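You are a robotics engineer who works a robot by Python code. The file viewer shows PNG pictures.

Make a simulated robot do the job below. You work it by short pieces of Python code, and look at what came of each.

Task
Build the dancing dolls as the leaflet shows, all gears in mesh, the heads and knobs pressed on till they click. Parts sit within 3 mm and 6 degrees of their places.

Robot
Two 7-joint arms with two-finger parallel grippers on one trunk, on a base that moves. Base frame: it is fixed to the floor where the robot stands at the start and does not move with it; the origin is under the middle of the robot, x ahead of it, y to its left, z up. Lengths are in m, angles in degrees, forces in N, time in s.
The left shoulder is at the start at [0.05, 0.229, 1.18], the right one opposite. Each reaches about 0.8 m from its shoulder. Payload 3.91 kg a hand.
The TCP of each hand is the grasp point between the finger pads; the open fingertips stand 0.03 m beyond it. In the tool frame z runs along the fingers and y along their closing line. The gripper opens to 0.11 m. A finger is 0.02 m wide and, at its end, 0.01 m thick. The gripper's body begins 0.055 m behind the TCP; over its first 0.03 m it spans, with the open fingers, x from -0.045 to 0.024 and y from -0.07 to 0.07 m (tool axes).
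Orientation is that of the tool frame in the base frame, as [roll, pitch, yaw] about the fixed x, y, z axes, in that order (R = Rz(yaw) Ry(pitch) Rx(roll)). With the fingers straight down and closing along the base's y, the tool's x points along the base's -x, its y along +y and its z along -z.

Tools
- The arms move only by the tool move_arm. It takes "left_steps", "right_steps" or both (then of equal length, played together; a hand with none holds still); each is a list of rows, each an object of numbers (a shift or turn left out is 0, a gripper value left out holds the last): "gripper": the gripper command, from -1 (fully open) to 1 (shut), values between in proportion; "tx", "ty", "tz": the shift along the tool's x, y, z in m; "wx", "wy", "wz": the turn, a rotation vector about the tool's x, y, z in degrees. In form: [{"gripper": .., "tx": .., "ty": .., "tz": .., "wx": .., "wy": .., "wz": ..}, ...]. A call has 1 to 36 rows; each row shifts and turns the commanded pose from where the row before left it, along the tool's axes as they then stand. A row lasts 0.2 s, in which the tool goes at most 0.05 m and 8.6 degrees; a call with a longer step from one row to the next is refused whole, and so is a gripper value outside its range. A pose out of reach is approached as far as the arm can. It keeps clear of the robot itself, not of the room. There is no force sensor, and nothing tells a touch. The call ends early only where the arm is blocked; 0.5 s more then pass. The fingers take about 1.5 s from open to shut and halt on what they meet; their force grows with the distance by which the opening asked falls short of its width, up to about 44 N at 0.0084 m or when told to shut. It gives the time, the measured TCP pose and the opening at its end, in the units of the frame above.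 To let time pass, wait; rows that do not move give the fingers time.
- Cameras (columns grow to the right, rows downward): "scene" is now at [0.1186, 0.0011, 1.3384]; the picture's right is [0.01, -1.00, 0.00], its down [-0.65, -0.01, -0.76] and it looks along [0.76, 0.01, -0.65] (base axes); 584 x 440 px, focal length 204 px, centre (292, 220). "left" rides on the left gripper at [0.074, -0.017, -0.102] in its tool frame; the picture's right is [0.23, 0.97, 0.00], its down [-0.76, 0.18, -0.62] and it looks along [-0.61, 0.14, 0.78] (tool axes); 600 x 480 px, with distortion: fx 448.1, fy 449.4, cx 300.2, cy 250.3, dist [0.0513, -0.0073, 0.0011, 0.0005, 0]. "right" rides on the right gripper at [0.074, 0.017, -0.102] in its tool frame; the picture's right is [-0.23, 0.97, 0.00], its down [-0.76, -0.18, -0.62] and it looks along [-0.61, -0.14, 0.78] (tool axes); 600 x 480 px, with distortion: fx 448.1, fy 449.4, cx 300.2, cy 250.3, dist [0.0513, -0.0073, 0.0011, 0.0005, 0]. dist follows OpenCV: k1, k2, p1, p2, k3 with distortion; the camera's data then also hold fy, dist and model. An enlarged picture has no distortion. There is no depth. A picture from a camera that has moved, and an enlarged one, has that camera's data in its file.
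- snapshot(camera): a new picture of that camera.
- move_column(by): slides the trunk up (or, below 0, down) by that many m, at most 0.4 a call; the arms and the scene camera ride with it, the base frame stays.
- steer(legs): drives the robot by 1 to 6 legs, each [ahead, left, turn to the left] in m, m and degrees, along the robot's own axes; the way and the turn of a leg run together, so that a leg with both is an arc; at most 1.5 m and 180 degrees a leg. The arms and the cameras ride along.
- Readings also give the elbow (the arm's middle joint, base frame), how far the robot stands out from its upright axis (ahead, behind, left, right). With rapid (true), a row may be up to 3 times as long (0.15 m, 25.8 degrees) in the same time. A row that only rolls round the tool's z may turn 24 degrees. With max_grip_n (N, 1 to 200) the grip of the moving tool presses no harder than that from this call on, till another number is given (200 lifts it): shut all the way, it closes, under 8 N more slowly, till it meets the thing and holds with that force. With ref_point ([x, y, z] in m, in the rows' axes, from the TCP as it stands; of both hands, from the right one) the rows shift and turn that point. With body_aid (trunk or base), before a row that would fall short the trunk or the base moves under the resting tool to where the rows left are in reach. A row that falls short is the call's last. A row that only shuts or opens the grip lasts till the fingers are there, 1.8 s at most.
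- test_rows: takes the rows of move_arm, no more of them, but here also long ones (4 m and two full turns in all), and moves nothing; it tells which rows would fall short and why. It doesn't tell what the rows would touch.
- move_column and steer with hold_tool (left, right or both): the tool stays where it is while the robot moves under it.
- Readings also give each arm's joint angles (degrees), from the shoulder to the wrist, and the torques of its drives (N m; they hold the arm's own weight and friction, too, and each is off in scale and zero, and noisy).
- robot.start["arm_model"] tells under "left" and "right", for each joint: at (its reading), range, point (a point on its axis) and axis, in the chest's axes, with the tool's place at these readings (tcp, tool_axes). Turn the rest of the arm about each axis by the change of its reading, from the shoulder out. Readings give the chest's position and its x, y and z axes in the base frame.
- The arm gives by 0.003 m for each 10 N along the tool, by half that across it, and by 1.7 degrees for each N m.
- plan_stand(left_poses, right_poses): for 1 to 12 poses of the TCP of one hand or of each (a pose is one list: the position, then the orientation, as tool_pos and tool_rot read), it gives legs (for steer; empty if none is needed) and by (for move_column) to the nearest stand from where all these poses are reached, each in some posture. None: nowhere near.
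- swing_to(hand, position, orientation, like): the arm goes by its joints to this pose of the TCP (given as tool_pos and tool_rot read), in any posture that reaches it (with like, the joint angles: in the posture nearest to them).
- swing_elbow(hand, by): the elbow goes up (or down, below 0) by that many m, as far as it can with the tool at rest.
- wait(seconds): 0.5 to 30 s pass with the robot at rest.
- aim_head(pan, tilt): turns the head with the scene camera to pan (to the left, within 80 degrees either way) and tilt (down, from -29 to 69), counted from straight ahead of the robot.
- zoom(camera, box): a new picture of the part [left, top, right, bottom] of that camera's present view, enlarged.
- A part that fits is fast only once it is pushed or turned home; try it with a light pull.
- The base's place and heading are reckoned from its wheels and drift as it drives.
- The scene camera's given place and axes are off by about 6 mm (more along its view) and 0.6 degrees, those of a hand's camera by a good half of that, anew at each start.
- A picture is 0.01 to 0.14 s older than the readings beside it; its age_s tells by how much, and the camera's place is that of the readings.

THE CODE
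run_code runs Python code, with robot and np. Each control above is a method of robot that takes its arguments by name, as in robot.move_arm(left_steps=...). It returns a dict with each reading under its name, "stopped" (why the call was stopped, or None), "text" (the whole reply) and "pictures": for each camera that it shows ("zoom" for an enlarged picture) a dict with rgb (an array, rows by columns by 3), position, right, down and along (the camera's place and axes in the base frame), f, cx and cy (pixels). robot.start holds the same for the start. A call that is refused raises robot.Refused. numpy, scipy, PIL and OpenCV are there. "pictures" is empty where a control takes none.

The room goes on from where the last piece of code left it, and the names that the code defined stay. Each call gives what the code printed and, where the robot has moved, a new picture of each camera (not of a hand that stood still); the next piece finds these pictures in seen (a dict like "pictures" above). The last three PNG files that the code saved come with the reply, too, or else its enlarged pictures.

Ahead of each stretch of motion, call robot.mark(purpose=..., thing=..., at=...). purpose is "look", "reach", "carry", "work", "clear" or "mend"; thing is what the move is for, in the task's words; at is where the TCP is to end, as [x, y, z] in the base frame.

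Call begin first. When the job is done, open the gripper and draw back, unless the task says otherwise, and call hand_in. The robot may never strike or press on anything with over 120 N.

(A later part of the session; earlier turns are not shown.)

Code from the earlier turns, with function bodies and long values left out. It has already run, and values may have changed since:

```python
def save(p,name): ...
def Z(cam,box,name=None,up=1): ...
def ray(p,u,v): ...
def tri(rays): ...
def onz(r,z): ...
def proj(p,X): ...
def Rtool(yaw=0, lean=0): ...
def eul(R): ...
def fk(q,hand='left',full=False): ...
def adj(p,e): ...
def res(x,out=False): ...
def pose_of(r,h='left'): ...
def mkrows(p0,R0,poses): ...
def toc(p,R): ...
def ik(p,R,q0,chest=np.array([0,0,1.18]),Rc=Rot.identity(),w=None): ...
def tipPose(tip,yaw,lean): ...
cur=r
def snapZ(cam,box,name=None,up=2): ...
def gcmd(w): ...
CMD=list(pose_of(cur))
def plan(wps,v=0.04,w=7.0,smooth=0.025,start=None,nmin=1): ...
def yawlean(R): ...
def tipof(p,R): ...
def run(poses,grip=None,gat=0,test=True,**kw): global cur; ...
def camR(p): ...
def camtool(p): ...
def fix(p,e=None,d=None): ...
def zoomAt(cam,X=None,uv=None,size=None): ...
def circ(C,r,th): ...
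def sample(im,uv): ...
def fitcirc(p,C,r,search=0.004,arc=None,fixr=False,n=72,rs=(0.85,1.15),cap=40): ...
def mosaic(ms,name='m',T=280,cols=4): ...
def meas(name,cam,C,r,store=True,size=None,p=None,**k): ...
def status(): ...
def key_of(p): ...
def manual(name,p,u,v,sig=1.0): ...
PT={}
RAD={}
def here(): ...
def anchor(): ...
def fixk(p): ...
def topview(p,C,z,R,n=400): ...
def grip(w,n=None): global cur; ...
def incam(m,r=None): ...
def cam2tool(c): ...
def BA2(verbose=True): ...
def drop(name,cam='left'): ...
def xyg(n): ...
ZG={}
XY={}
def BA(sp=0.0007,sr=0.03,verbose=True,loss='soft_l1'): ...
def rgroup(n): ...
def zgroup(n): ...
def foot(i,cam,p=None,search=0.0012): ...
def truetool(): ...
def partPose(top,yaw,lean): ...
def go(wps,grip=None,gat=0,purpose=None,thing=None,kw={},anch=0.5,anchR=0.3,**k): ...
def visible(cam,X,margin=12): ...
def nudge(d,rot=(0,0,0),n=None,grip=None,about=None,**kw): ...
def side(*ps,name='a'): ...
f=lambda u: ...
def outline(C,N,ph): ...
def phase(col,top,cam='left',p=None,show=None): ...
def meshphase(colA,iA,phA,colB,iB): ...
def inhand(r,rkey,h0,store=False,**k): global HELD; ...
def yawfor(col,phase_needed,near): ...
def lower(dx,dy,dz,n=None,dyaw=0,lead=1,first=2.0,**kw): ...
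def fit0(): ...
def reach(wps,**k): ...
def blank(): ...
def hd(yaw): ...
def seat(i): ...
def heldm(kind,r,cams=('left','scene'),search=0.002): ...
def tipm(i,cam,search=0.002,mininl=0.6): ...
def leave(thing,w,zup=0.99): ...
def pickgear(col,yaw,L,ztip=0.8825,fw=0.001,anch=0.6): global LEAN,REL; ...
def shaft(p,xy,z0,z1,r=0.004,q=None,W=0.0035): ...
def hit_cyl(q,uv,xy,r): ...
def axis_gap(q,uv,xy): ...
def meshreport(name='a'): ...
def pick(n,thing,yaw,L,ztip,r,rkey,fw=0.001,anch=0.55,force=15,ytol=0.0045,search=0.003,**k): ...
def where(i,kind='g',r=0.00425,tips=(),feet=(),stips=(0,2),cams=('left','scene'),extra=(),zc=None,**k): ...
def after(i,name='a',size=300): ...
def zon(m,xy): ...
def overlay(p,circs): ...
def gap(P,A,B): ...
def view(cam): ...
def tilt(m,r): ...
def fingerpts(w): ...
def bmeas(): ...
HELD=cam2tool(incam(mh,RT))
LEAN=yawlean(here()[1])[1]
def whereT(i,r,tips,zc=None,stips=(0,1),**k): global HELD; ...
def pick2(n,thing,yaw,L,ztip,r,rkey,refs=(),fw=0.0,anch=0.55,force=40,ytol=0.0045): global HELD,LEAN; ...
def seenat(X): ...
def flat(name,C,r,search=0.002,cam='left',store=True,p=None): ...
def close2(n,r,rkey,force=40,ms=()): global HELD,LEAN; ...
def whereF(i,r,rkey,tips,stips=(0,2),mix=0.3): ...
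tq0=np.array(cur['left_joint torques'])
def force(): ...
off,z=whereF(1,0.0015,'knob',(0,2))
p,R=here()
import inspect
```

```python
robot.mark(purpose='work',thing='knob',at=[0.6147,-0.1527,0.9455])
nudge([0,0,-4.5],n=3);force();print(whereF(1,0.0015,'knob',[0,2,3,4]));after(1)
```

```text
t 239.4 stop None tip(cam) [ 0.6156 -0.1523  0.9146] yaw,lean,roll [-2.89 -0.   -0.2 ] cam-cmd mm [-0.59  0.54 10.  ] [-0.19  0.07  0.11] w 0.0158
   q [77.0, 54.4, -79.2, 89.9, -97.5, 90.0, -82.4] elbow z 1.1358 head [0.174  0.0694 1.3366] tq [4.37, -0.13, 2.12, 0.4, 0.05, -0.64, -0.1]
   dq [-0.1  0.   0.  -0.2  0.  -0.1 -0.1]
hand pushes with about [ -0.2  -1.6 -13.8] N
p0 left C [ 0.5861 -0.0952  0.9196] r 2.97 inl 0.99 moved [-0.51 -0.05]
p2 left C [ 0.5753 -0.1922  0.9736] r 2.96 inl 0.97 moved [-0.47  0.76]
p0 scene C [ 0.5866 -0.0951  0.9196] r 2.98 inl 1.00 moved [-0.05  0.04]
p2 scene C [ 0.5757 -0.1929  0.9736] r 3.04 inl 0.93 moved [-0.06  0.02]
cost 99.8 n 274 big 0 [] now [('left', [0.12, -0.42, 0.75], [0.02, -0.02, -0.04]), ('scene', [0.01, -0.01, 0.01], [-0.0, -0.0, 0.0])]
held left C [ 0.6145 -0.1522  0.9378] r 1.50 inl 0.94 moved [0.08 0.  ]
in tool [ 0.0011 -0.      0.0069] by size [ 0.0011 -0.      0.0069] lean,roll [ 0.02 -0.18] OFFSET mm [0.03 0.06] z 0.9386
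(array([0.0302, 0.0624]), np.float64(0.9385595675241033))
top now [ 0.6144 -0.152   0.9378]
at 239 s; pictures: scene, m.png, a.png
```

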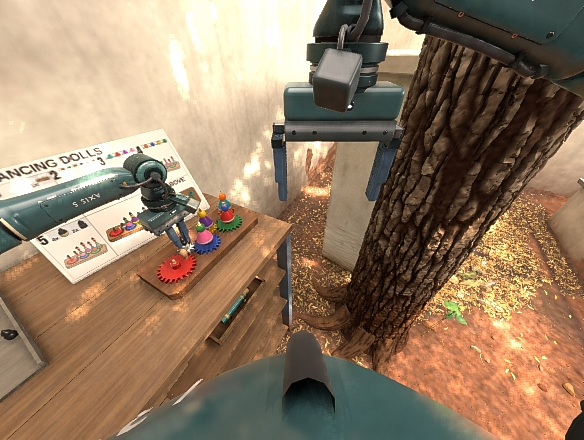

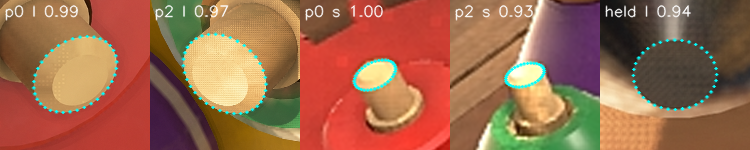

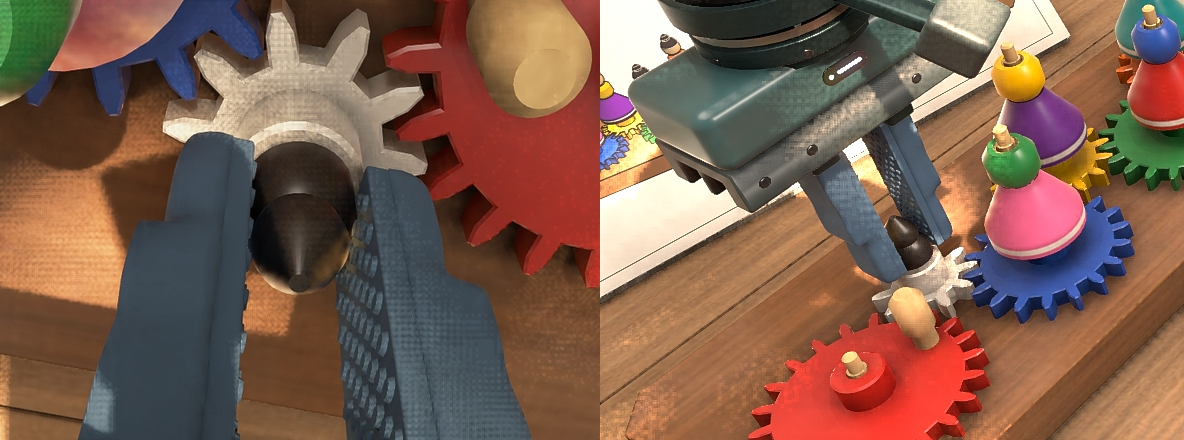

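```python
robot.mark(purpose='work',thing='knob',at=[0.6147,-0.1527,0.951])
nudge([0,0,9.5],n=3);force()
grip(0,3)
nudge([0,0,5.5],n=3);force()
def topz(name,C,r,rkey,tips,stips=()):
    ms=[tipm(j,'left',0.003,0.6) for j in tips]+[tipm(j,'scene',0.0008) for j in stips];BA(verbose=False)
    m=flat(name,seenat(C),r,store=False,search=0.004)
    p,R=truetool();hs=cam2tool(incam(m,RAD[rkey]));o=cam2tool(np.zeros(3));d=R.apply(hs-o);O=p+R.apply(o)
    t=((np.array(C)-O)[:2]@d[:2])/(d[:2]@d[:2]);X=O+t*d
    print('top on the peg axis',X,'by size',O+d,'in tool',hs,'tip',tipof(p,R));mosaic([x for x in ms if x]+[m],T=150,cols=8);return X
topz('k',[*XY['p1'],0.9386],0.0015,'knob',[0,2]);after(1)
```

```text
t 240.2 stop None tip(cam) [ 0.6156 -0.1523  0.9146] yaw,lean,roll [-2.92 -0.11 -0.04] cam-cmd mm [-0.55  0.49  0.41] [-0.03  0.17  0.08] w 0.0157
   q [77.1, 54.5, -79.1, 90.2, -97.4, 90.2, -82.2] elbow z 1.1382 head [0.1753 0.068  1.336 ] tq [9.69, 1.1, 7.0, 1.15, 0.18, 0.14, -0.11]
   dq [0.1 0.1 0.1 0.3 0.1 0.2 0.2]
hand pushes with about [-0.5  1.9  1.3] N
t 240.8 stop None tip(cam) [ 0.6157 -0.1523  0.9146] yaw,lean,roll [-2.91 -0.13 -0.05] cam-cmd mm [-0.49  0.48  0.49] [-0.04  0.19  0.09] w 0.0169
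   q [77.1, 54.5, -79.2, 90.3, -97.4, 90.2, -82.2] elbow z 1.1375 head [0.1754 0.0678 1.3362] tq [9.35, 0.61, 7.48, 0.34, -0.07, 0.05, -0.18]
t 242.0 stop None tip(cam) [ 0.6154 -0.1534  0.9206] yaw,lean,roll [-2.9  -0.09  0.21] cam-cmd mm [-0.8  -0.74  0.91] [0.22 0.13 0.1 ] w 0.0174
   q [77.6, 54.3, -79.0, 90.3, -97.2, 91.1, -81.9] elbow z 1.1375 head [0.1757 0.0679 1.3362] tq [10.87, 0.15, 8.66, 0.97, 0.17, -0.16, -0.15]
   dq [ 0.5 -0.2  0.2  0.   0.2  0.9  0.3]
hand pushes with about [-0.7 -0.9  3.1] N
p0 left C [ 0.587  -0.0955  0.9196] r 3.01 inl 1.00 moved [ 0.34 -0.37]
p2 left C [ 0.5762 -0.1938  0.9736] r 3.01 inl 0.97 moved [ 0.45 -0.85]
cost 101.0 n 276 big 0 [] now [('left', [-0.23, 0.63, -0.5], [0.01, -0.01, -0.02])]
k left C [ 0.6148 -0.1533  0.9391] r 1.49 inl 0.89 moved [ 0.06 -0.  ]
top on the peg axis [ 0.6147 -0.1527  0.9386] by size [ 0.6149 -0.1527  0.9382] in tool [0.0003 0.0001 0.0119] tip [ 0.6152 -0.1528  0.9201]
top now [ 0.6142 -0.1532  0.9437]
at 242 s; pictures: scene, left, m.png, a.png
```

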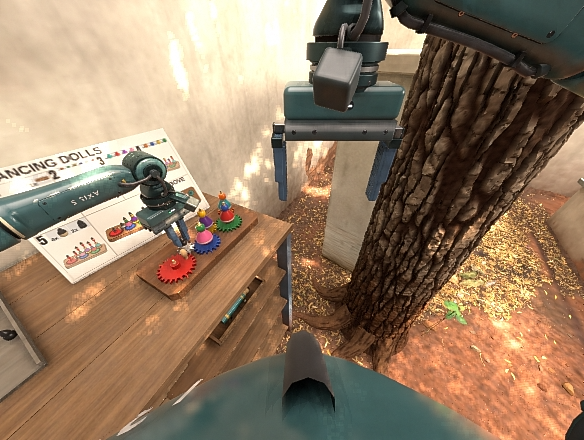

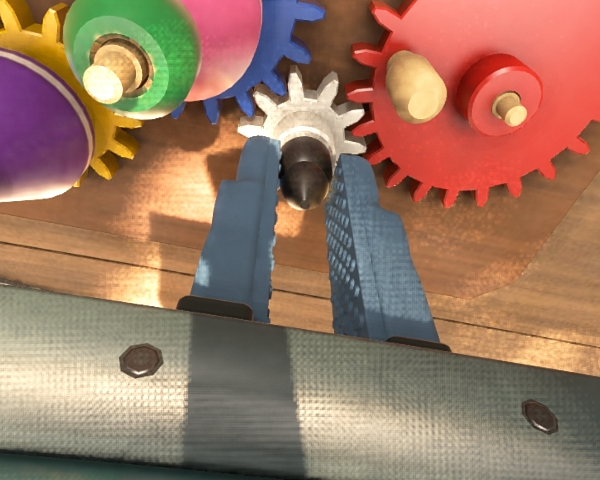

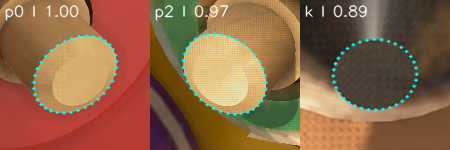

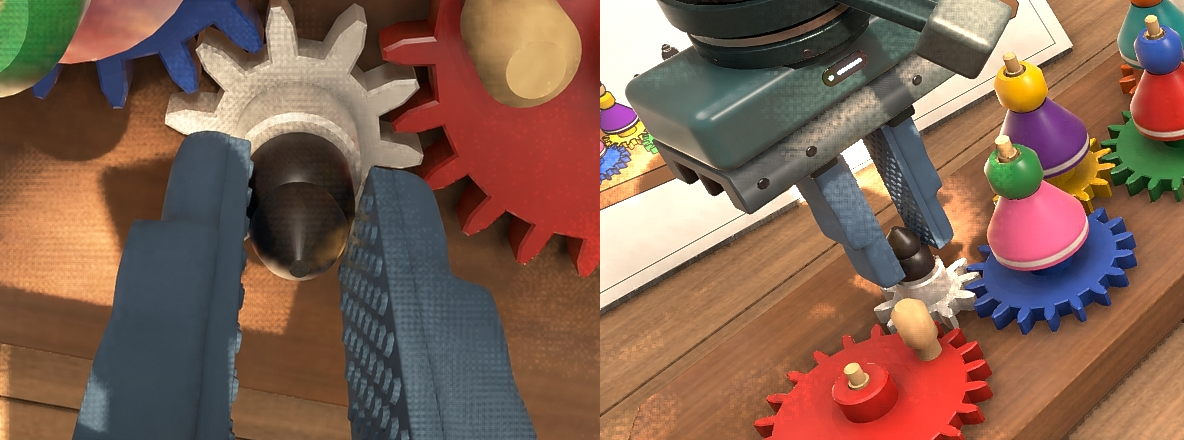

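```python
print(PT['k2'])
p=tipof(*CMD)
k2=PT['k2'].copy();Y=84.3
w0=[tipPose([p[0],p[1],0.975],-3,0),tipPose([p[0]+.004,p[1]+0.02,0.995],-3,0)]
w1=[tipPose([0.70,0.02,0.995],45,0),tipPose([k2[0],k2[1],0.955],Y,0),tipPose([k2[0],k2[1]+0.0035,0.925],Y,0)]
w2=[tipPose([k2[0],k2[1]+0.0035,0.87],Y,0),tipPose([k2[0],k2[1],0.95],Y,0),tipPose([*XY['p0'],0.95],60,0),tipPose([*XY['p0'],0.905],60,0)]
reach(w0+w1+w2);blank()
```

```text
[0.7868 0.1687 0.8936]
at 242 s; pictures: scene, m.png
```

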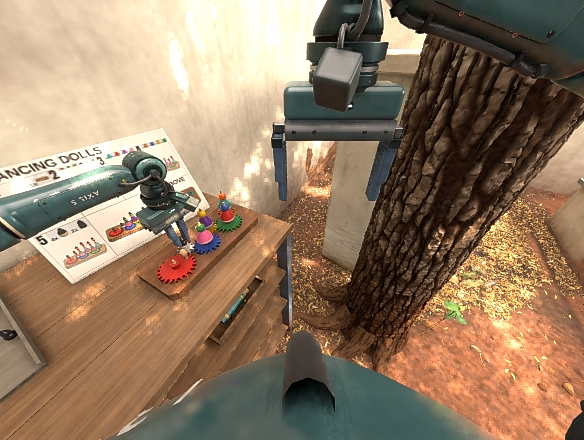

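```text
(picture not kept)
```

```python
print(reach(w0+w1+w2))
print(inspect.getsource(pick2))
for nm in ['k2']:
    print(visible('scene',PT[nm]))
side(zoomAt('scene',PT['k2'],size=60),zoomAt('scene',[0.76,0.0,0.97],size=200),name='a')
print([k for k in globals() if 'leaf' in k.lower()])
```

```text
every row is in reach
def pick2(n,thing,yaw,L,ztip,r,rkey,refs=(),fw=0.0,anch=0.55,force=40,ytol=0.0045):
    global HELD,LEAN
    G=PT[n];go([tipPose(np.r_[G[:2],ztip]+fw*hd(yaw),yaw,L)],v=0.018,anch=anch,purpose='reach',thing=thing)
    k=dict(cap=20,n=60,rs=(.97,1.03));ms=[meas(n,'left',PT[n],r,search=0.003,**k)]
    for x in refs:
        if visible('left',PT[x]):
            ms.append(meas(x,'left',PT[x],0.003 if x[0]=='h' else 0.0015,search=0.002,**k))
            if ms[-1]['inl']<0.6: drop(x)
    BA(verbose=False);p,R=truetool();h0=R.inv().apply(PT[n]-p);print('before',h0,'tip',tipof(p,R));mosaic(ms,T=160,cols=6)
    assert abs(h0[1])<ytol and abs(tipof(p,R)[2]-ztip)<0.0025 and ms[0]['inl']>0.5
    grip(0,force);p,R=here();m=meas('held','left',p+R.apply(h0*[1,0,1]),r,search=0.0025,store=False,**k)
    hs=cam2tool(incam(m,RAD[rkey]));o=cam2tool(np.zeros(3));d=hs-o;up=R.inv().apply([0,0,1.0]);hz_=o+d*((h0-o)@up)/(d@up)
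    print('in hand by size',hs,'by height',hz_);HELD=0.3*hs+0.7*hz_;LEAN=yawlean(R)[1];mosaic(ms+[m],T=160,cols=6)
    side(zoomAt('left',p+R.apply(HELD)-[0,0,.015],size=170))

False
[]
at 242 s; pictures: scene, a.png
```

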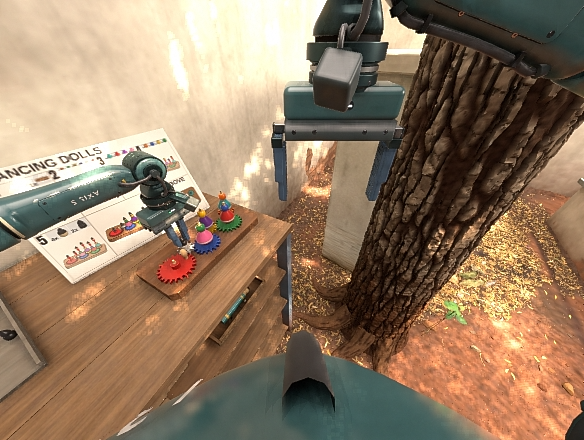

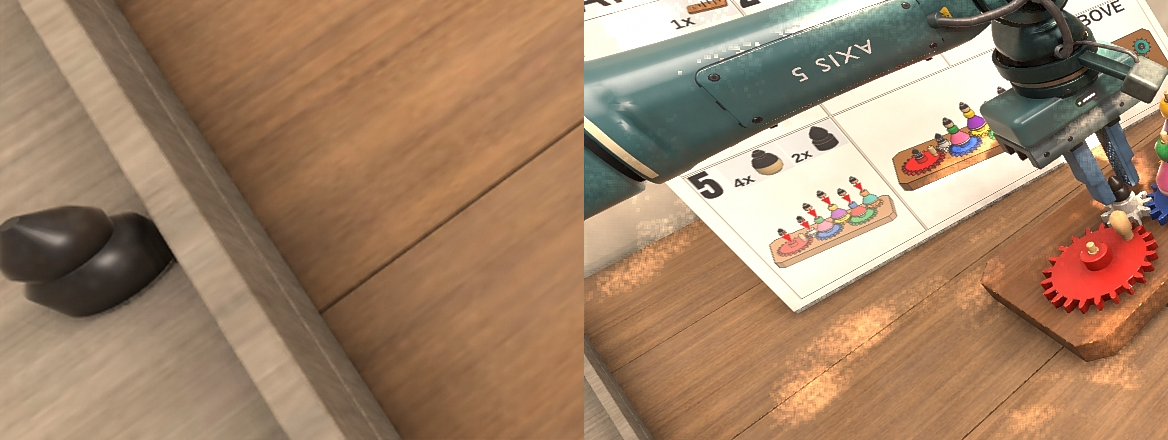

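```python
v=view('scene')
for uv in [(77,284),(205,215)]:
    print(onz(ray(v,*uv),0.8625))
A=onz(ray(v,77,284),0.8625);B=onz(ray(v,205,215),0.8625)
u=(B-A)/np.linalg.norm(B-A);print(u)
# plane through the left edge
for uv in [(0,178),(162,129)]:
    o,d=ray(v,*uv)
    for t in (0.0,):
        # point whose coordinate along u equals that of A (left edge) 
        s=((A-o)@u)/(d@u);print(uv,o+s*d)
blank()
```

```text
[0.8131 0.0329 0.8625]
[ 0.7147 -0.3304  0.8625]
[-0.2614 -0.9652  0.    ]
(0, 178) [ 1.1291 -0.0527  1.0579]
(162, 129) [-0.1664  0.2982  1.4387]
at 242 s; pictures: m.png
```

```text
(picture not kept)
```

```python
p=tipof(*CMD);robot.mark(purpose='clear',thing='knob',at=[float(p[0]),float(p[1]),0.99]);grip(0.030,40)
k2=PT['k2'].copy();Y=84.3
w=[tipPose([p[0],p[1],0.958],-3,0),tipPose([p[0]+.012,p[1]+0.03,0.972],3,0),tipPose([0.715,0.04,0.972],50,0),tipPose([k2[0],k2[1]+0.003,0.95],Y,0),tipPose([k2[0],k2[1]+0.0035,0.922],Y,0)]
go(w,purpose='reach',thing='knob',w=8,v=0.047,smooth=0.022,anch=0.3)
m=flat('k2',PT['k2'],0.0015,search=0.004);BA(verbose=False);print(PT['k2']);mosaic([m],T=200,cols=4)
p,R=truetool();print('in tool',R.inv().apply(PT['k2']-p),'tip',tipof(p,R))
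```

```text
t 242.6 stop None tip(cam) [ 0.616  -0.153   0.9209] yaw,lean,roll [-3.05 -0.07  0.13] cam-cmd mm [-0.24 -0.37  1.22] [ 0.14  0.12 -0.05] w 0.0302
   q [77.6, 54.3, -79.0, 90.2, -97.2, 91.1, -82.0] elbow z 1.1393 head [0.1753 0.0679 1.3363] tq [9.71, 0.64, 7.14, 0.45, 0.05, 0.11, -0.15]
t 246.0 stop None tip(cam) [0.7883 0.1732 0.9222] yaw,lean,roll [84.32 -0.13 -0.12] cam-cmd mm [1.39 1.09 0.2 ] [-0.14 -0.11  0.02] w 0.0302
   q [71.5, 106.6, -83.3, 96.5, -86.1, 78.3, -40.1] elbow z 1.2013 head [0.1754 0.0679 1.3358] tq [2.73, 2.77, 7.29, -0.53, -0.05, 0.07, -0.15]
k2 left C [0.7869 0.1692 0.8936] r 1.50 inl 1.00 moved [ 0.   -0.01]
cost 101.3 n 277 big 0 [] now [('left', [-0.13, -0.38, -0.16], [-0.0, 0.0, 0.0])]
[0.7868 0.1687 0.8937]
in tool [0.0041 0.001  0.0584] tip [0.7881 0.1728 0.922 ]
at 246 s; pictures: scene, left, m.png
```

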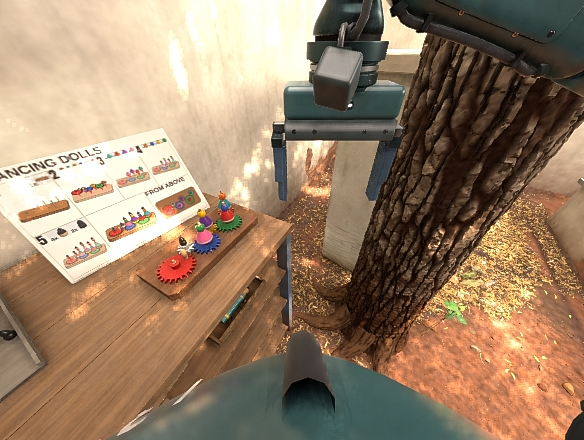

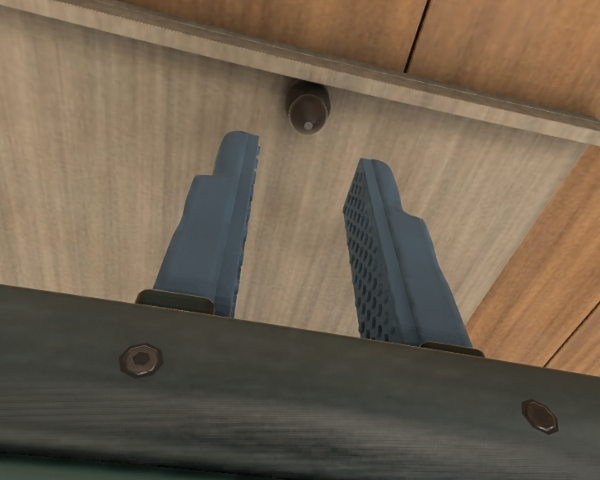

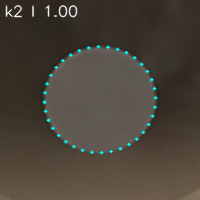

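```python
G=PT['k2'];go([tipPose(np.r_[G[:2],0.8697]+0.0037*hd(Y),Y,0)],v=0.018,anch=0.55,purpose='reach',thing='knob')
m=flat('k2',seenat(PT['k2']),0.0015,search=0.003);BA(verbose=False)
p,R=truetool();h0=R.inv().apply(PT['k2']-p);print(h0,tipof(p,R))
assert abs(h0[1])<0.004 and abs(tipof(p,R)[2]-0.8697)<0.0025 and m['inl']>0.5
close2('k2',0.0015,'knob',40,[m])
```

```text
t 247.3 stop None tip(cam) [0.7883 0.1712 0.8701] yaw,lean,roll [84.21 -0.14 -0.18] cam-cmd mm [ 1.07 -1.16  0.36] [-0.16 -0.16 -0.09] w 0.0302
   q [67.9, 103.7, -89.3, 94.6, -86.3, 68.7, -39.8] elbow z 1.1987 head [0.1754 0.0679 1.3358] tq [3.03, 3.55, 6.95, -0.83, -0.01, 0.04, -0.12]
k2 left C [0.7871 0.1693 0.8937] r 1.50 inl 0.90 moved [-0.02  0.03]
cost 101.6 n 278 big 0 [] now [('left', [-0.29, -0.38, -0.17], [-0.0, 0.0, 0.0])]
[0.0022 0.0009 0.0062] [0.788  0.1708 0.8699]
before [0.0022 0.0009 0.0062] tip [0.788  0.1708 0.8699]
t 248.1 stop None tip(cam) [0.7884 0.1712 0.8702] yaw,lean,roll [84.21 -0.14 -0.19] cam-cmd mm [ 1.08 -1.16  0.46] [-0.16 -0.17 -0.09] w 0.0162
   q [67.8, 103.7, -89.3, 94.6, -86.3, 68.7, -39.8] elbow z 1.1987 head [0.1753 0.0679 1.3358] tq [2.98, 3.22, 6.83, -0.78, 0.04, 0.11, -0.15]
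held left C [0.7879 0.1691 0.8939] r 1.50 inl 0.90 moved [-0.01  0.03]
in hand by size [0.0021 0.0001 0.0062] by height [0.0021 0.0001 0.0062]
at 248 s; pictures: scene, left, m.png, a.png
```

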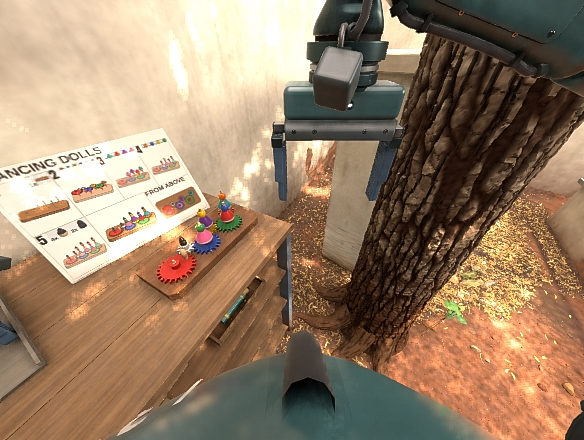

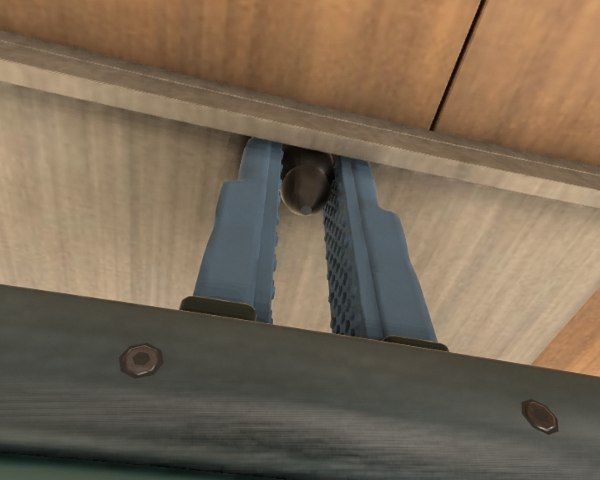

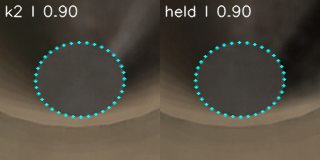

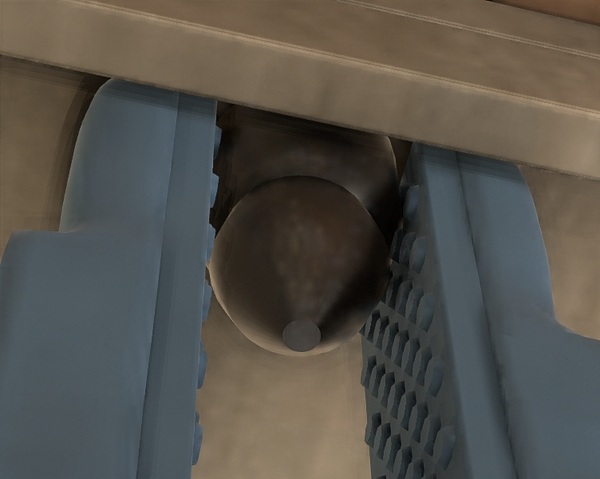

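```python
top=CMD[0]+CMD[1].apply(HELD);Y2=70
w=[partPose(top+[0,0.002,0.045],Y,0),partPose([top[0]-0.02,top[1]-0.012,0.99],Y,0),partPose([0.62,-0.05,0.995],Y2+2,0),partPose([XY['p0'][0]+0.001,XY['p0'][1],0.988],Y2,0),partPose([XY['p0'][0]+0.001,XY['p0'][1],0.9665],Y2,0)]
go(w,purpose='carry',thing='knob',w=8,v=0.047,smooth=0.022,anch=0.5)
print(visible('left',[*XY['p0'],0.9196]),visible('left',[*XY['p2'],0.9736]))
whereF(0,0.0015,'knob',[0],stips=(2,3))
```

```text
t 250.9 stop None tip(cam) [ 0.5842 -0.0901  0.9408] yaw,lean,roll [69.99 -0.07  0.4 ] cam-cmd mm [-4.06  3.08 -1.88] [ 0.07  0.4  -0.01] w 0.0161
   q [75.6, 64.7, -76.0, 108.3, -95.2, 92.7, -1.5] elbow z 1.1485 head [0.1754 0.0679 1.3402] tq [7.87, 1.47, 7.18, 0.82, 0.03, 0.01, -0.16]
True False
p0 left C [ 0.5858 -0.0948  0.9196] r 3.00 inl 0.79 moved [-0.83  0.3 ]
p2 scene C [ 0.5758 -0.193   0.9736] r 3.03 inl 0.90 moved [-0.04 -0.04]
p3 scene C [ 0.6178 -0.2412  0.9736] r 3.03 inl 0.85 moved [0.04 0.04]
cost 102.5 n 281 big 0 [] now [('left', [0.75, -0.18, -0.2], [-0.0, -0.0, -0.0]), ('scene', [0.0, 0.01, 0.0], [0.0, -0.0, -0.0])]
held left C [ 0.5836 -0.0921  0.9646] r 1.50 inl 0.94 moved [-0.01  0.02]
in tool [0.0022 0.0001 0.0061] by size [0.0024 0.     0.0058] lean,roll [-0.07  0.4 ] OFFSET mm [-2.26  2.82] z 0.9645
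at 251 s; pictures: scene, left, m.png
```

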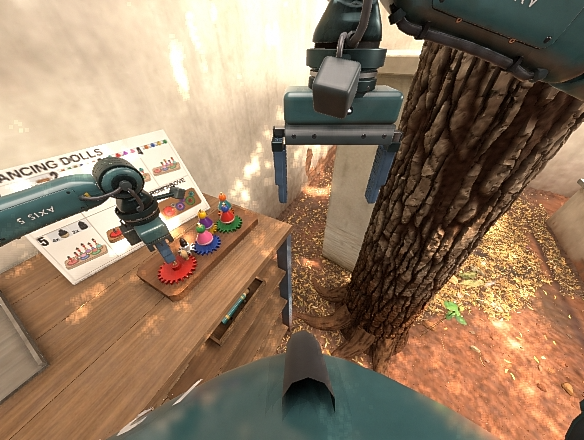

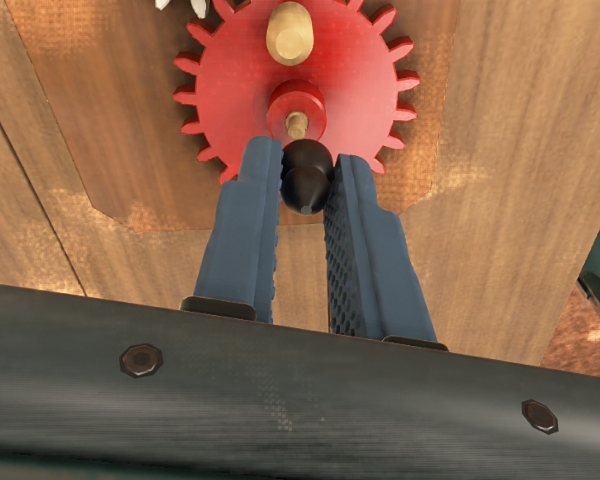

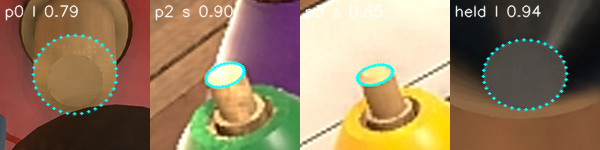

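```python
print(RAD,ZG,list(XY),list(PT))
side(zoomAt('left',[0.585,-0.126,0.927],size=110),zoomAt('left',[*XY['p0'],0.915],size=110),name='a')
```

```text
{'bore_g': 0.004277287078614465, 'bore_s': 0.004371591256302887, 'tip': 0.0029933240912314667, 'bun': 0.0029865617997815053, 'bore_b': 0.004385524559136111, 'knob': 0.0014983118968831914} {'g': 0.8907465755048007, 'h': 0.8956791054469314, 's': 0.900845470014287, 'ps': 0.9196473673732971, 'pt': 0.9736759720248422, 'heldg18.0': 1.0042601462788716, 'board': 0.8866493525082705, 'heldg19.2': 0.9487118660129147, 'heldg19.9': 0.9461129809781987, 'heldg21.0': 0.934016367415198, 'heldg36.1': 0.9610657370264021, 'heldg37.2': 0.9374945014242622, 'heldg51.1': 1.0122095198508245, 'heldg52.1': 1.0013011045119105, 'heldg66.9': 1.0080485822255252, 'heldg67.7': 0.9997406242708329, 'heldg82.3': 1.01463309413545, 'heldg83.3': 0.9938941197126476, 'heldg99.8': 1.0112159764908875, 'heldg100.9': 0.9971591673543853, 'helds117.8': 1.0262637328918927, 'helds119.0': 1.0094478291828806, 'helds132.7': 1.0238037688276163, 'helds133.7': 1.0113256597108422, 'helds148.4': 1.0253968821495396, 'helds149.7': 1.0086323354214464, 'helds162.5': 1.0218590109338694, 'helds163.4': 1.0129141331364504, 'b': 0.8855156875254714, 'k': 0.8936958773913368, 'heldb176.3': 1.0065990792671977, 'heldb177.5': 0.9922285756595114, 'heldb189.9': 1.0084012262505546, 'heldb191.2': 0.9943090988728218, 'heldb206.4': 1.00850350088598, 'heldb207.4': 0.994515181930216} ['g_green', 'g_red', 'g_white', 'h1', 'h2', 's_pink', 's_purple', 's_red', 'p0', 'p1', 'p2', 'p3', 'p4', 'p5', 'heldg18.0', 'heldg19.2', 'heldg19.9', 'heldg21.0', 'h4', 'heldg36.1', 'heldg37.2', 'g_blue', 'heldg51.1', 'heldg52.1', 'g_yellow', 's_teal', 'heldg66.9', 'heldg67.7', 'heldg82.3', 'heldg83.3', 'g_orange',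 'heldg99.8', 'heldg100.9', 'helds117.8', 'helds119.0', 'helds132.7', 'helds133.7', 'h3', 'helds148.4', 'helds149.7', 'helds162.5', 'helds163.4', 'b_green', 'b_orange', 'k2', 'heldb176.3', 'heldb177.5', 'heldb189.9', 'heldb191.2', 'b_blue', 'b_yellow', 'heldb206.4', 'heldb207.4', 'k1'] ['g_green', 'g_red', 'g_white', 'h1', 'h2', 's_pink', 's_purple', 's_red', 'p0', 'p1', 'p2', 'p3', 'p4', 'p5', 'heldg18.0', 'p0:foot', 'p1:foot', 'p3:foot', 'p2:foot', 'p4:foot', 'heldg19.2', 'heldg19.9', 'heldg21.0', 'h4', 'heldg36.1', 'heldg37.2', 'g_blue', 'heldg51.1', 'heldg52.1', 'g_yellow', 's_teal', 'heldg66.9', 'heldg67.7', 'heldg82.3', 'heldg83.3', 'g_orange', 'heldg99.8', 'heldg100.9', 'helds117.8', 'helds119.0', 'helds132.7', 'helds133.7', 'h3', 'helds148.4', 'helds149.7', 'helds162.5', 'helds163.4', 'b_green', 'b_orange', 'k2', 'heldb176.3', 'heldb177.5', 'heldb189.9', 'heldb191.2', 'b_yellow', 'b_blue', 'heldb206.4', 'heldb207.4', 'k1']
at 251 s; pictures: a.png
```

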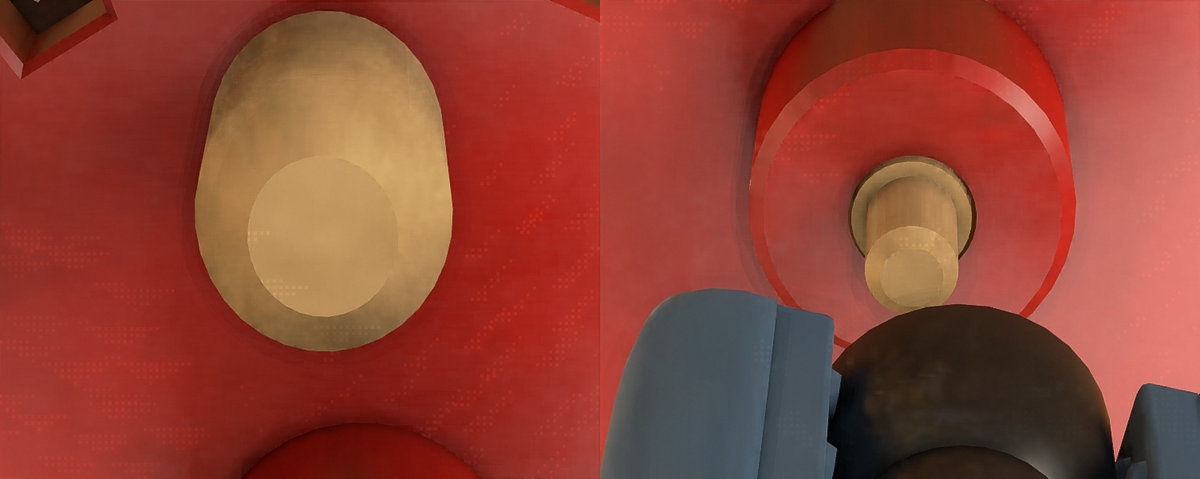

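```python
m=meas('x','left',np.array([0.585,-0.126,0.927]),0.004,search=0.004,store=False,rs=(.85,1.15),cap=20,n=72);mosaic([m],T=300,cols=1)
```

```text
x left C [ 0.5839 -0.1252  0.927 ] r 4.05 inl 0.94 moved [-1.12  0.81]
at 251 s; pictures: m.png
```

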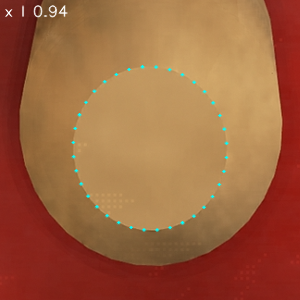

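```python
LM={}
def lmset(name,C,r):
    """store a flat disc as a landmark from the present (trusted) view"""
    m=meas(name,'left',np.array(C),r,search=0.003,store=False,rs=(.9,1.1),cap=20,n=72)
    p,R=truetool();LM[name]=(p+R.apply(cam2tool(incam(m,r))),r);print(name,LM[name]);return m
def whereL(i,r,rkey,names,mix=0.3,verbose=True):
    p,R=here();ds=[];ms=[]
    for n in names:
        C,rr=LM[n];m=flat(n,C,rr,search=0.003,store=False);ms.append(m)
        X=p+R.apply(cam2tool(incam(m,rr)));ds.append(C-X)
    d=np.mean(ds,0);print('camera fix mm',(np.array(ds)*1e3).round(2).tolist())
    m=flat('held',p+R.apply(HELD),r,store=False,search=0.0015);hs=cam2tool(incam(m,RAD[rkey]));o=cam2tool(np.zeros(3));u=(hs-o)/np.linalg.norm(hs-o)
    h=o+u*((1-mix)*((HELD-o)@u)+mix*np.linalg.norm(hs-o));c=p+d+R.apply(h)
    mosaic(ms+[m],T=150,cols=8);off=(c[:2]-XY['p%d'%i])*1e3;print('in tool',h,'by size',hs,'lean,roll',np.round(yawlean(R)[1:],2),'OFFSET mm',off.round(2),'z',round(c[2],4));return off,c[2]
lmset('crank',[0.5839,-0.1252,0.927],0.004)
print(whereL(0,0.0015,'knob',['crank']))
robot.mark(purpose='carry',thing='knob',at=[float(XY['p0'][0]),float(XY['p0'][1]),0.956])
lower(1.3,-1.8,-15.0)
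print(whereL(0,0.0015,'knob',['crank']))
```

```text
crank left C [ 0.5839 -0.1252  0.927 ] r 4.05 inl 0.94 moved [-0.03  0.  ]
crank (array([ 0.5846, -0.1258,  0.9285]), 0.004)
crank left C [ 0.5838 -0.1256  0.9285] r 4.00 inl 0.94 moved [-0.01  0.  ]
camera fix mm [[0.76, -0.19, -0.17]]
held left C [ 0.5836 -0.0921  0.9646] r 1.50 inl 0.94 moved [0.04 0.07]
in tool [0.0022 0.0001 0.0061] by size [0.0024 0.     0.0058] lean,roll [-0.07  0.4 ] OFFSET mm [-2.26  2.8 ] z 0.9646
(array([-2.2632,  2.8047]), np.float64(0.9645809204825783))
t 252.0 stop None tip(cam) [ 0.589  -0.0945  0.9261] yaw,lean,roll [69.99 -0.11  0.35] cam-cmd mm [-0.59  0.47 -1.66] [ 0.01  0.36 -0.01] w 0.0161
   q [74.2, 63.9, -76.7, 106.6, -96.5, 91.1, -2.4] elbow z 1.1447 head [0.1753 0.068  1.3402] tq [7.96, 1.59, 7.12, 0.99, -0.04, 0.02, -0.13]
crank left C [ 0.5851 -0.1254  0.9285] r 3.98 inl 0.94 moved [ 0.02 -0.06]
camera fix mm [[-0.58, -0.67, 0.78]]
held left C [ 0.5883 -0.0965  0.9498] r 1.50 inl 0.96 moved [0.04 0.07]
in tool [0.0022 0.0001 0.0061] by size [0.0024 0.0001 0.0059] lean,roll [-0.11  0.35] OFFSET mm [ 1.17 -2.07] z 0.9507
(array([ 1.1747, -2.0721]), np.float64(0.9507245683285399))
at 252 s; pictures: scene, left, m.png
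```

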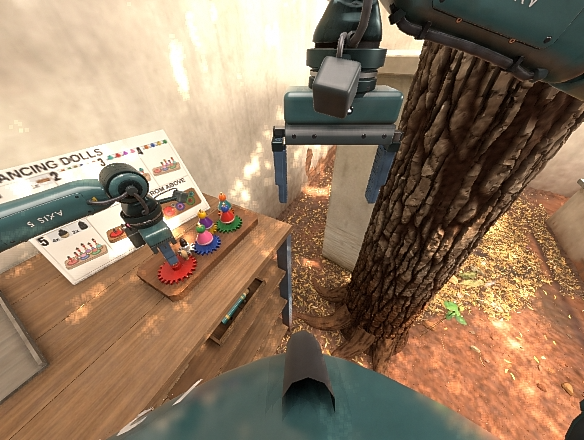

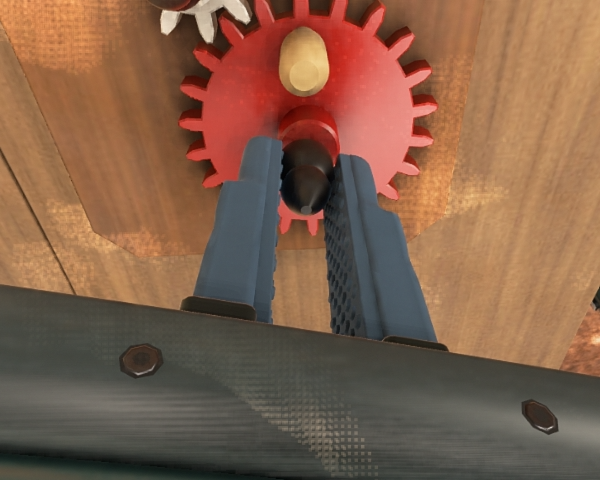

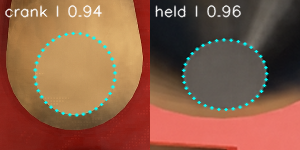

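```python
lower(-0.8,1.2,-1.8)
print(whereL(0,0.0015,'knob',['crank']))
```

```text
t 252.8 stop None tip(cam) [ 0.5876 -0.0932  0.925 ] yaw,lean,roll [69.98 -0.09  0.48] cam-cmd mm [-1.1   0.59 -0.88] [ 0.08  0.49 -0.02] w 0.0161
   q [74.0, 64.1, -76.7, 107.0, -96.6, 90.8, -2.1] elbow z 1.1436 head [0.1753 0.0679 1.3402] tq [7.84, 0.91, 7.02, 0.36, 0.03, 0.04, -0.17]
crank left C [ 0.5851 -0.1252  0.9285] r 3.99 inl 0.94 moved [-0.    0.03]
camera fix mm [[-0.55, -0.67, 0.23]]
held left C [ 0.587  -0.0952  0.9488] r 1.50 inl 0.97 moved [-0.01  0.01]
in tool [0.0022 0.0001 0.0061] by size [0.0024 0.     0.0058] lean,roll [-0.09  0.48] OFFSET mm [-0.12 -0.75] z 0.9492
(array([-0.1221, -0.752 ]), np.float64(0.9491645382621683))
at 253 s; pictures: scene, m.png
```

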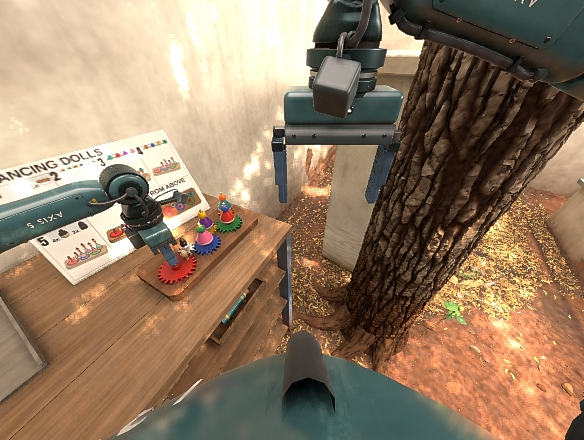

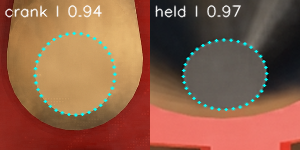

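```python
tq0=np.array(cur['left_joint torques'])
robot.mark(purpose='work',thing='knob',at=[float(XY['p0'][0]),float(XY['p0'][1]),0.9445])
lower(0.0,0.6,-14.5,n=4,first=0.8);force()
print(whereL(0,0.0015,'knob',['crank']));after(0)
```

```text
t 254.0 stop None tip(cam) [ 0.5873 -0.0937  0.9145] yaw,lean,roll [69.97 -0.3   0.33] cam-cmd mm [-1.46 -0.45  3.1 ] [-0.17  0.42 -0.03] w 0.0161
   q [72.7, 64.1, -77.2, 106.8, -97.6, 89.3, -2.3] elbow z 1.1412 head [0.1747 0.0684 1.3404] tq [6.29, 1.91, 5.38, -0.43, -0.21, 0.11, -0.19]
hand pushes with about [ 2.1  0.8 -4.5] N
crank left C [ 0.5846 -0.1264  0.9285] r 3.99 inl 0.93 moved [-0.01 -0.  ]
camera fix mm [[-0.02, 0.44, 0.33]]
held left C [ 0.5867 -0.0956  0.9383] r 1.50 inl 0.99 moved [-0.    0.06]
in tool [0.0022 0.0001 0.0061] by size [0.0024 0.     0.0059] lean,roll [-0.3   0.33] OFFSET mm [ 0.06 -0.11] z 0.9387
(array([ 0.0584, -0.1081]), np.float64(0.9387337969858862))
top now [ 0.5866 -0.0956  0.9383]
at 254 s; pictures: scene, left, m.png, a.png
```

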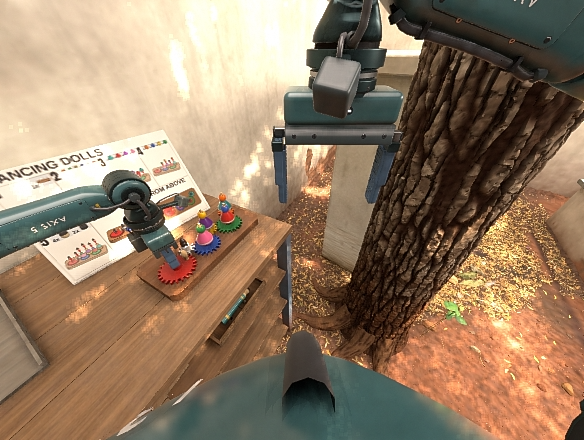

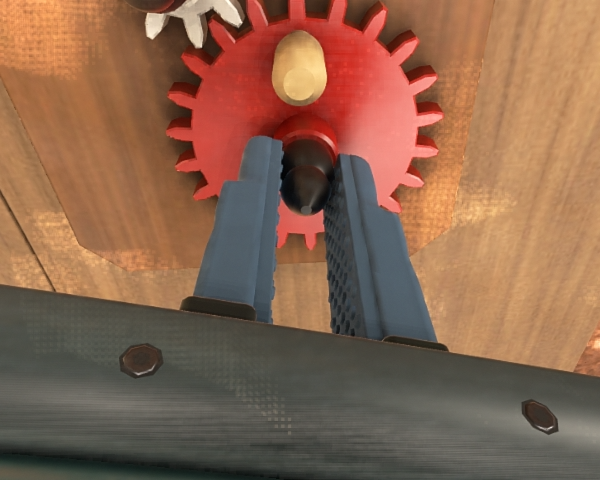

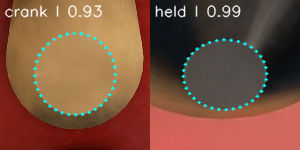

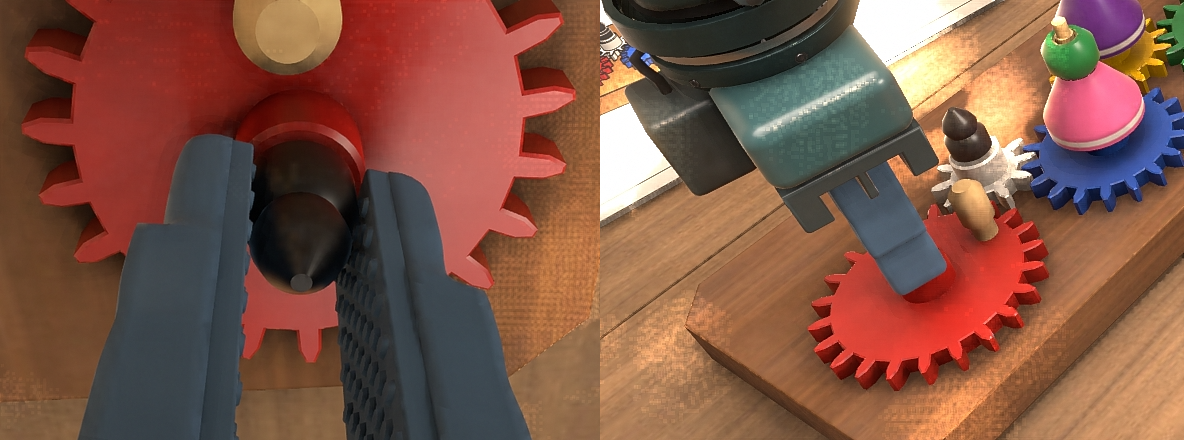

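```python
def topL(i,z,r,rkey,names):
    p,R=here();ds=[];ms=[]
    for n in names:
        C,rr=LM[n];m=flat(n,C,rr,search=0.003,store=False);ms.append(m);ds.append(C-(p+R.apply(cam2tool(incam(m,rr)))))
    d=np.mean(ds,0);C=np.r_[XY['p%d'%i],z];m=flat('top',C-d,r,store=False,search=0.004);p=p+d
    hs=cam2tool(incam(m,RAD[rkey]));o=cam2tool(np.zeros(3));u=R.apply(hs-o);O=p+R.apply(o)
    t=((C-O)[:2]@u[:2])/(u[:2]@u[:2]);X=O+t*u
    print('top on the peg axis',X,'by size',O+u,'in tool',hs,'tip',tipof(p,R));mosaic(ms+[m],T=150,cols=8);return X
robot.mark(purpose='work',thing='knob',at=[float(XY['p0'][0]),float(XY['p0'][1]),0.9445])
nudge([0,0,-6.5],n=3);force();print(whereL(0,0.0015,'knob',['crank']))
robot.mark(purpose='work',thing='knob',at=[float(XY['p0'][0]),float(XY['p0'][1]),0.950])
nudge([0,0,9.5],n=3);force()
grip(0,3)
nudge([0,0,5.5],n=3);force()
topL(0,0.9386,0.0015,'knob',['crank']);after(0)
```

```text
t 254.8 stop None tip(cam) [ 0.5868 -0.0934  0.9141] yaw,lean,roll [70.06 -0.45  0.33] cam-cmd mm [-1.96 -0.08  9.21] [-0.31  0.47  0.06] w 0.0162
   q [72.5, 64.1, -77.1, 106.7, -97.7, 89.0, -2.5] elbow z 1.14 head [0.1736 0.0692 1.3407] tq [2.94, 0.6, 0.93, -1.19, -0.66, -0.42, -0.13]
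   dq [-0.2  0.   0.1 -0.1 -0.1 -0.3 -0.2]
hand pushes with about [  2.4  -2.6 -17.8] N
crank left C [ 0.5841 -0.1261  0.9285] r 3.98 inl 0.96 moved [0.01 0.04]
camera fix mm [[0.41, 0.09, 0.63]]
held left C [ 0.5862 -0.0952  0.9379] r 1.50 inl 0.96 moved [0. 0.]
in tool [0.0022 0.0001 0.0061] by size [0.0024 0.     0.0058] lean,roll [-0.45  0.33] OFFSET mm [-0.   -0.09] z 0.9387
(array([-0.0031, -0.0889]), np.float64(0.9386900548712737))
t 255.6 stop None tip(cam) [ 0.5879 -0.0931  0.9152] yaw,lean,roll [70.02 -0.14  0.51] cam-cmd mm [-0.82  0.13  0.76] [0.04 0.53 0.02] w 0.0161
   q [72.7, 64.0, -77.0, 106.6, -97.5, 89.6, -2.4] elbow z 1.1405 head [0.1749 0.0683 1.34  ] tq [8.3, 0.97, 6.7, 0.45, -0.44, -0.13, -0.13]
   dq [ 0.2 -0.1  0.1 -0.1  0.2  0.6  0.1]
hand pushes with about [ 0.5 -0.6 -0.1] N
t 256.4 stop None tip(cam) [ 0.5869 -0.0933  0.9141] yaw,lean,roll [69.96 -0.22  0.39] cam-cmd mm [-1.9  -0.08 -0.28] [-0.07  0.44 -0.04] w 0.0167
   q [72.7, 64.0, -77.0, 106.8, -97.6, 89.5, -2.2] elbow z 1.1405 head [0.1752 0.0683 1.3402] tq [8.42, 1.34, 7.76, 0.32, -0.38, -0.3, -0.15]
t 257.6 stop None tip(cam) [ 0.5884 -0.0927  0.9183] yaw,lean,roll [70.02 -0.17  0.31] cam-cmd mm [-0.4   0.56 -1.64] [-0.06  0.35  0.02] w 0.0172
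   q [73.0, 64.2, -76.7, 107.1, -97.3, 89.9, -2.2] elbow z 1.1431 head [0.1755 0.0678 1.3402] tq [9.28, 1.2, 8.3, 0.58, -0.08, 0.13, -0.14]
   dq [0.3 0.2 0.3 0.3 0.3 0.4 0. ]
hand pushes with about [0.2 0.4 4.2] N
crank left C [ 0.5856 -0.1253  0.9285] r 3.99 inl 0.92 moved [0.01 0.05]
top left C [ 0.5877 -0.0946  0.9384] r 1.51 inl 0.99 moved [-0.01  0.05]
top on the peg axis [ 0.5866 -0.0952  0.9387] by size [ 0.5865 -0.0955  0.9392] in tool [0.0025 0.0001 0.0093] tip [ 0.5873 -0.0932  0.9185]
top now [ 0.5877 -0.0946  0.9421]
at 258 s; pictures: scene, left, m.png, a.png
```

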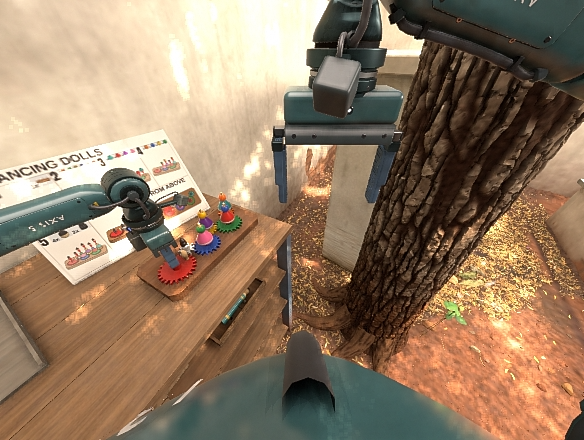

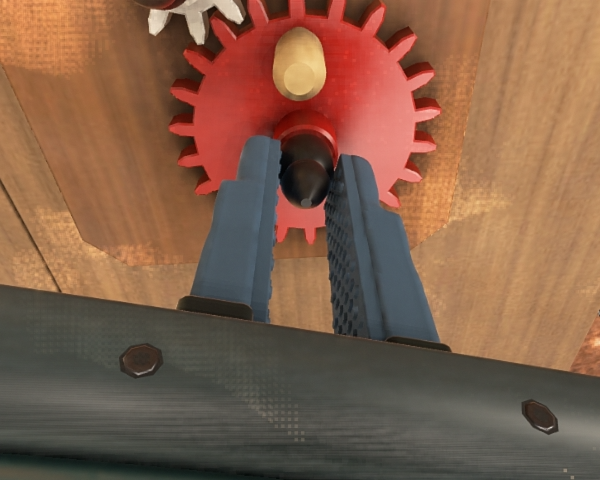

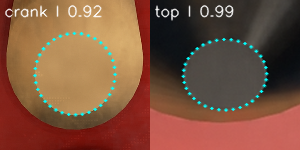

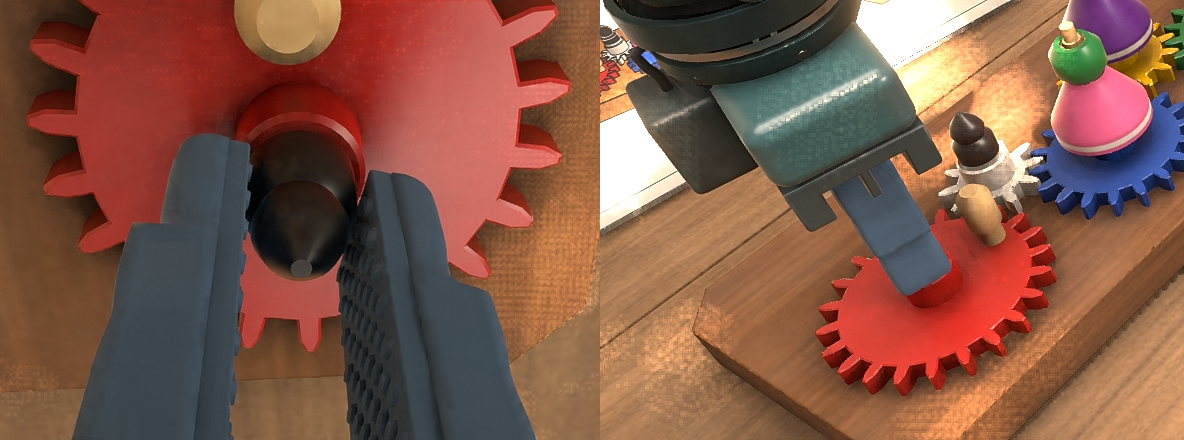

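```python
print({n:PT[n] for n in ['h1','h2','h3','h4']})
p=tipof(*CMD)
for L in (6,8,10):
  for Yh,Yp in ((31,-30),(31,-45),(20,-25)):
    G=PT['h1']
    w=[tipPose([p[0],p[1],0.96],70,0),tipPose([0.72,0.25,0.97],50,4),tipPose([G[0],G[1],0.925],Yh,L),tipPose([G[0],G[1],0.868],Yh,L),tipPose([G[0],G[1],0.93],Yh,L),tipPose([0.65,0.0,1.01],-5,L),tipPose([*XY['p5'],1.005],Yp,L),tipPose([*XY['p5'],0.957],Yp,L)]
    print(L,Yh,Yp,reach(w)[:300])
blank()
```

```text
{'h1': array([0.8817, 0.5422, 0.8957]), 'h2': array([0.8508, 0.5113, 0.8957]), 'h3': array([0.881 , 0.468 , 0.8956]), 'h4': array([0.7438, 0.3442, 0.8957])}
6 31 -30 every row is in reach
6 31 -45 every row is in reach
6 20 -25 left hand would fall short: row 4, 5 (row 4: joint 7 at its end (1 is at the shoulder); short by 0.028 m and 1.0 degrees; another posture of the arm reaches the last pose; with body_aid the robot looks for a place from which the rows are in reach)
8 31 -30 every row is in reach
8 31 -45 every row is in reach
8 20 -25 every row is in reach
10 31 -30 every row is in reach
10 31 -45 every row is in reach
10 20 -25 every row is in reach
at 258 s; pictures: scene, m.png
```

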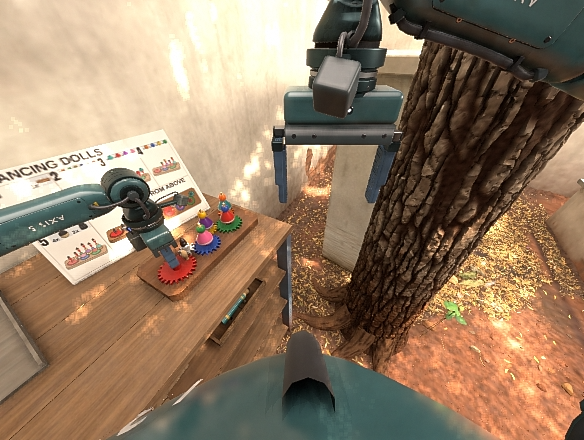

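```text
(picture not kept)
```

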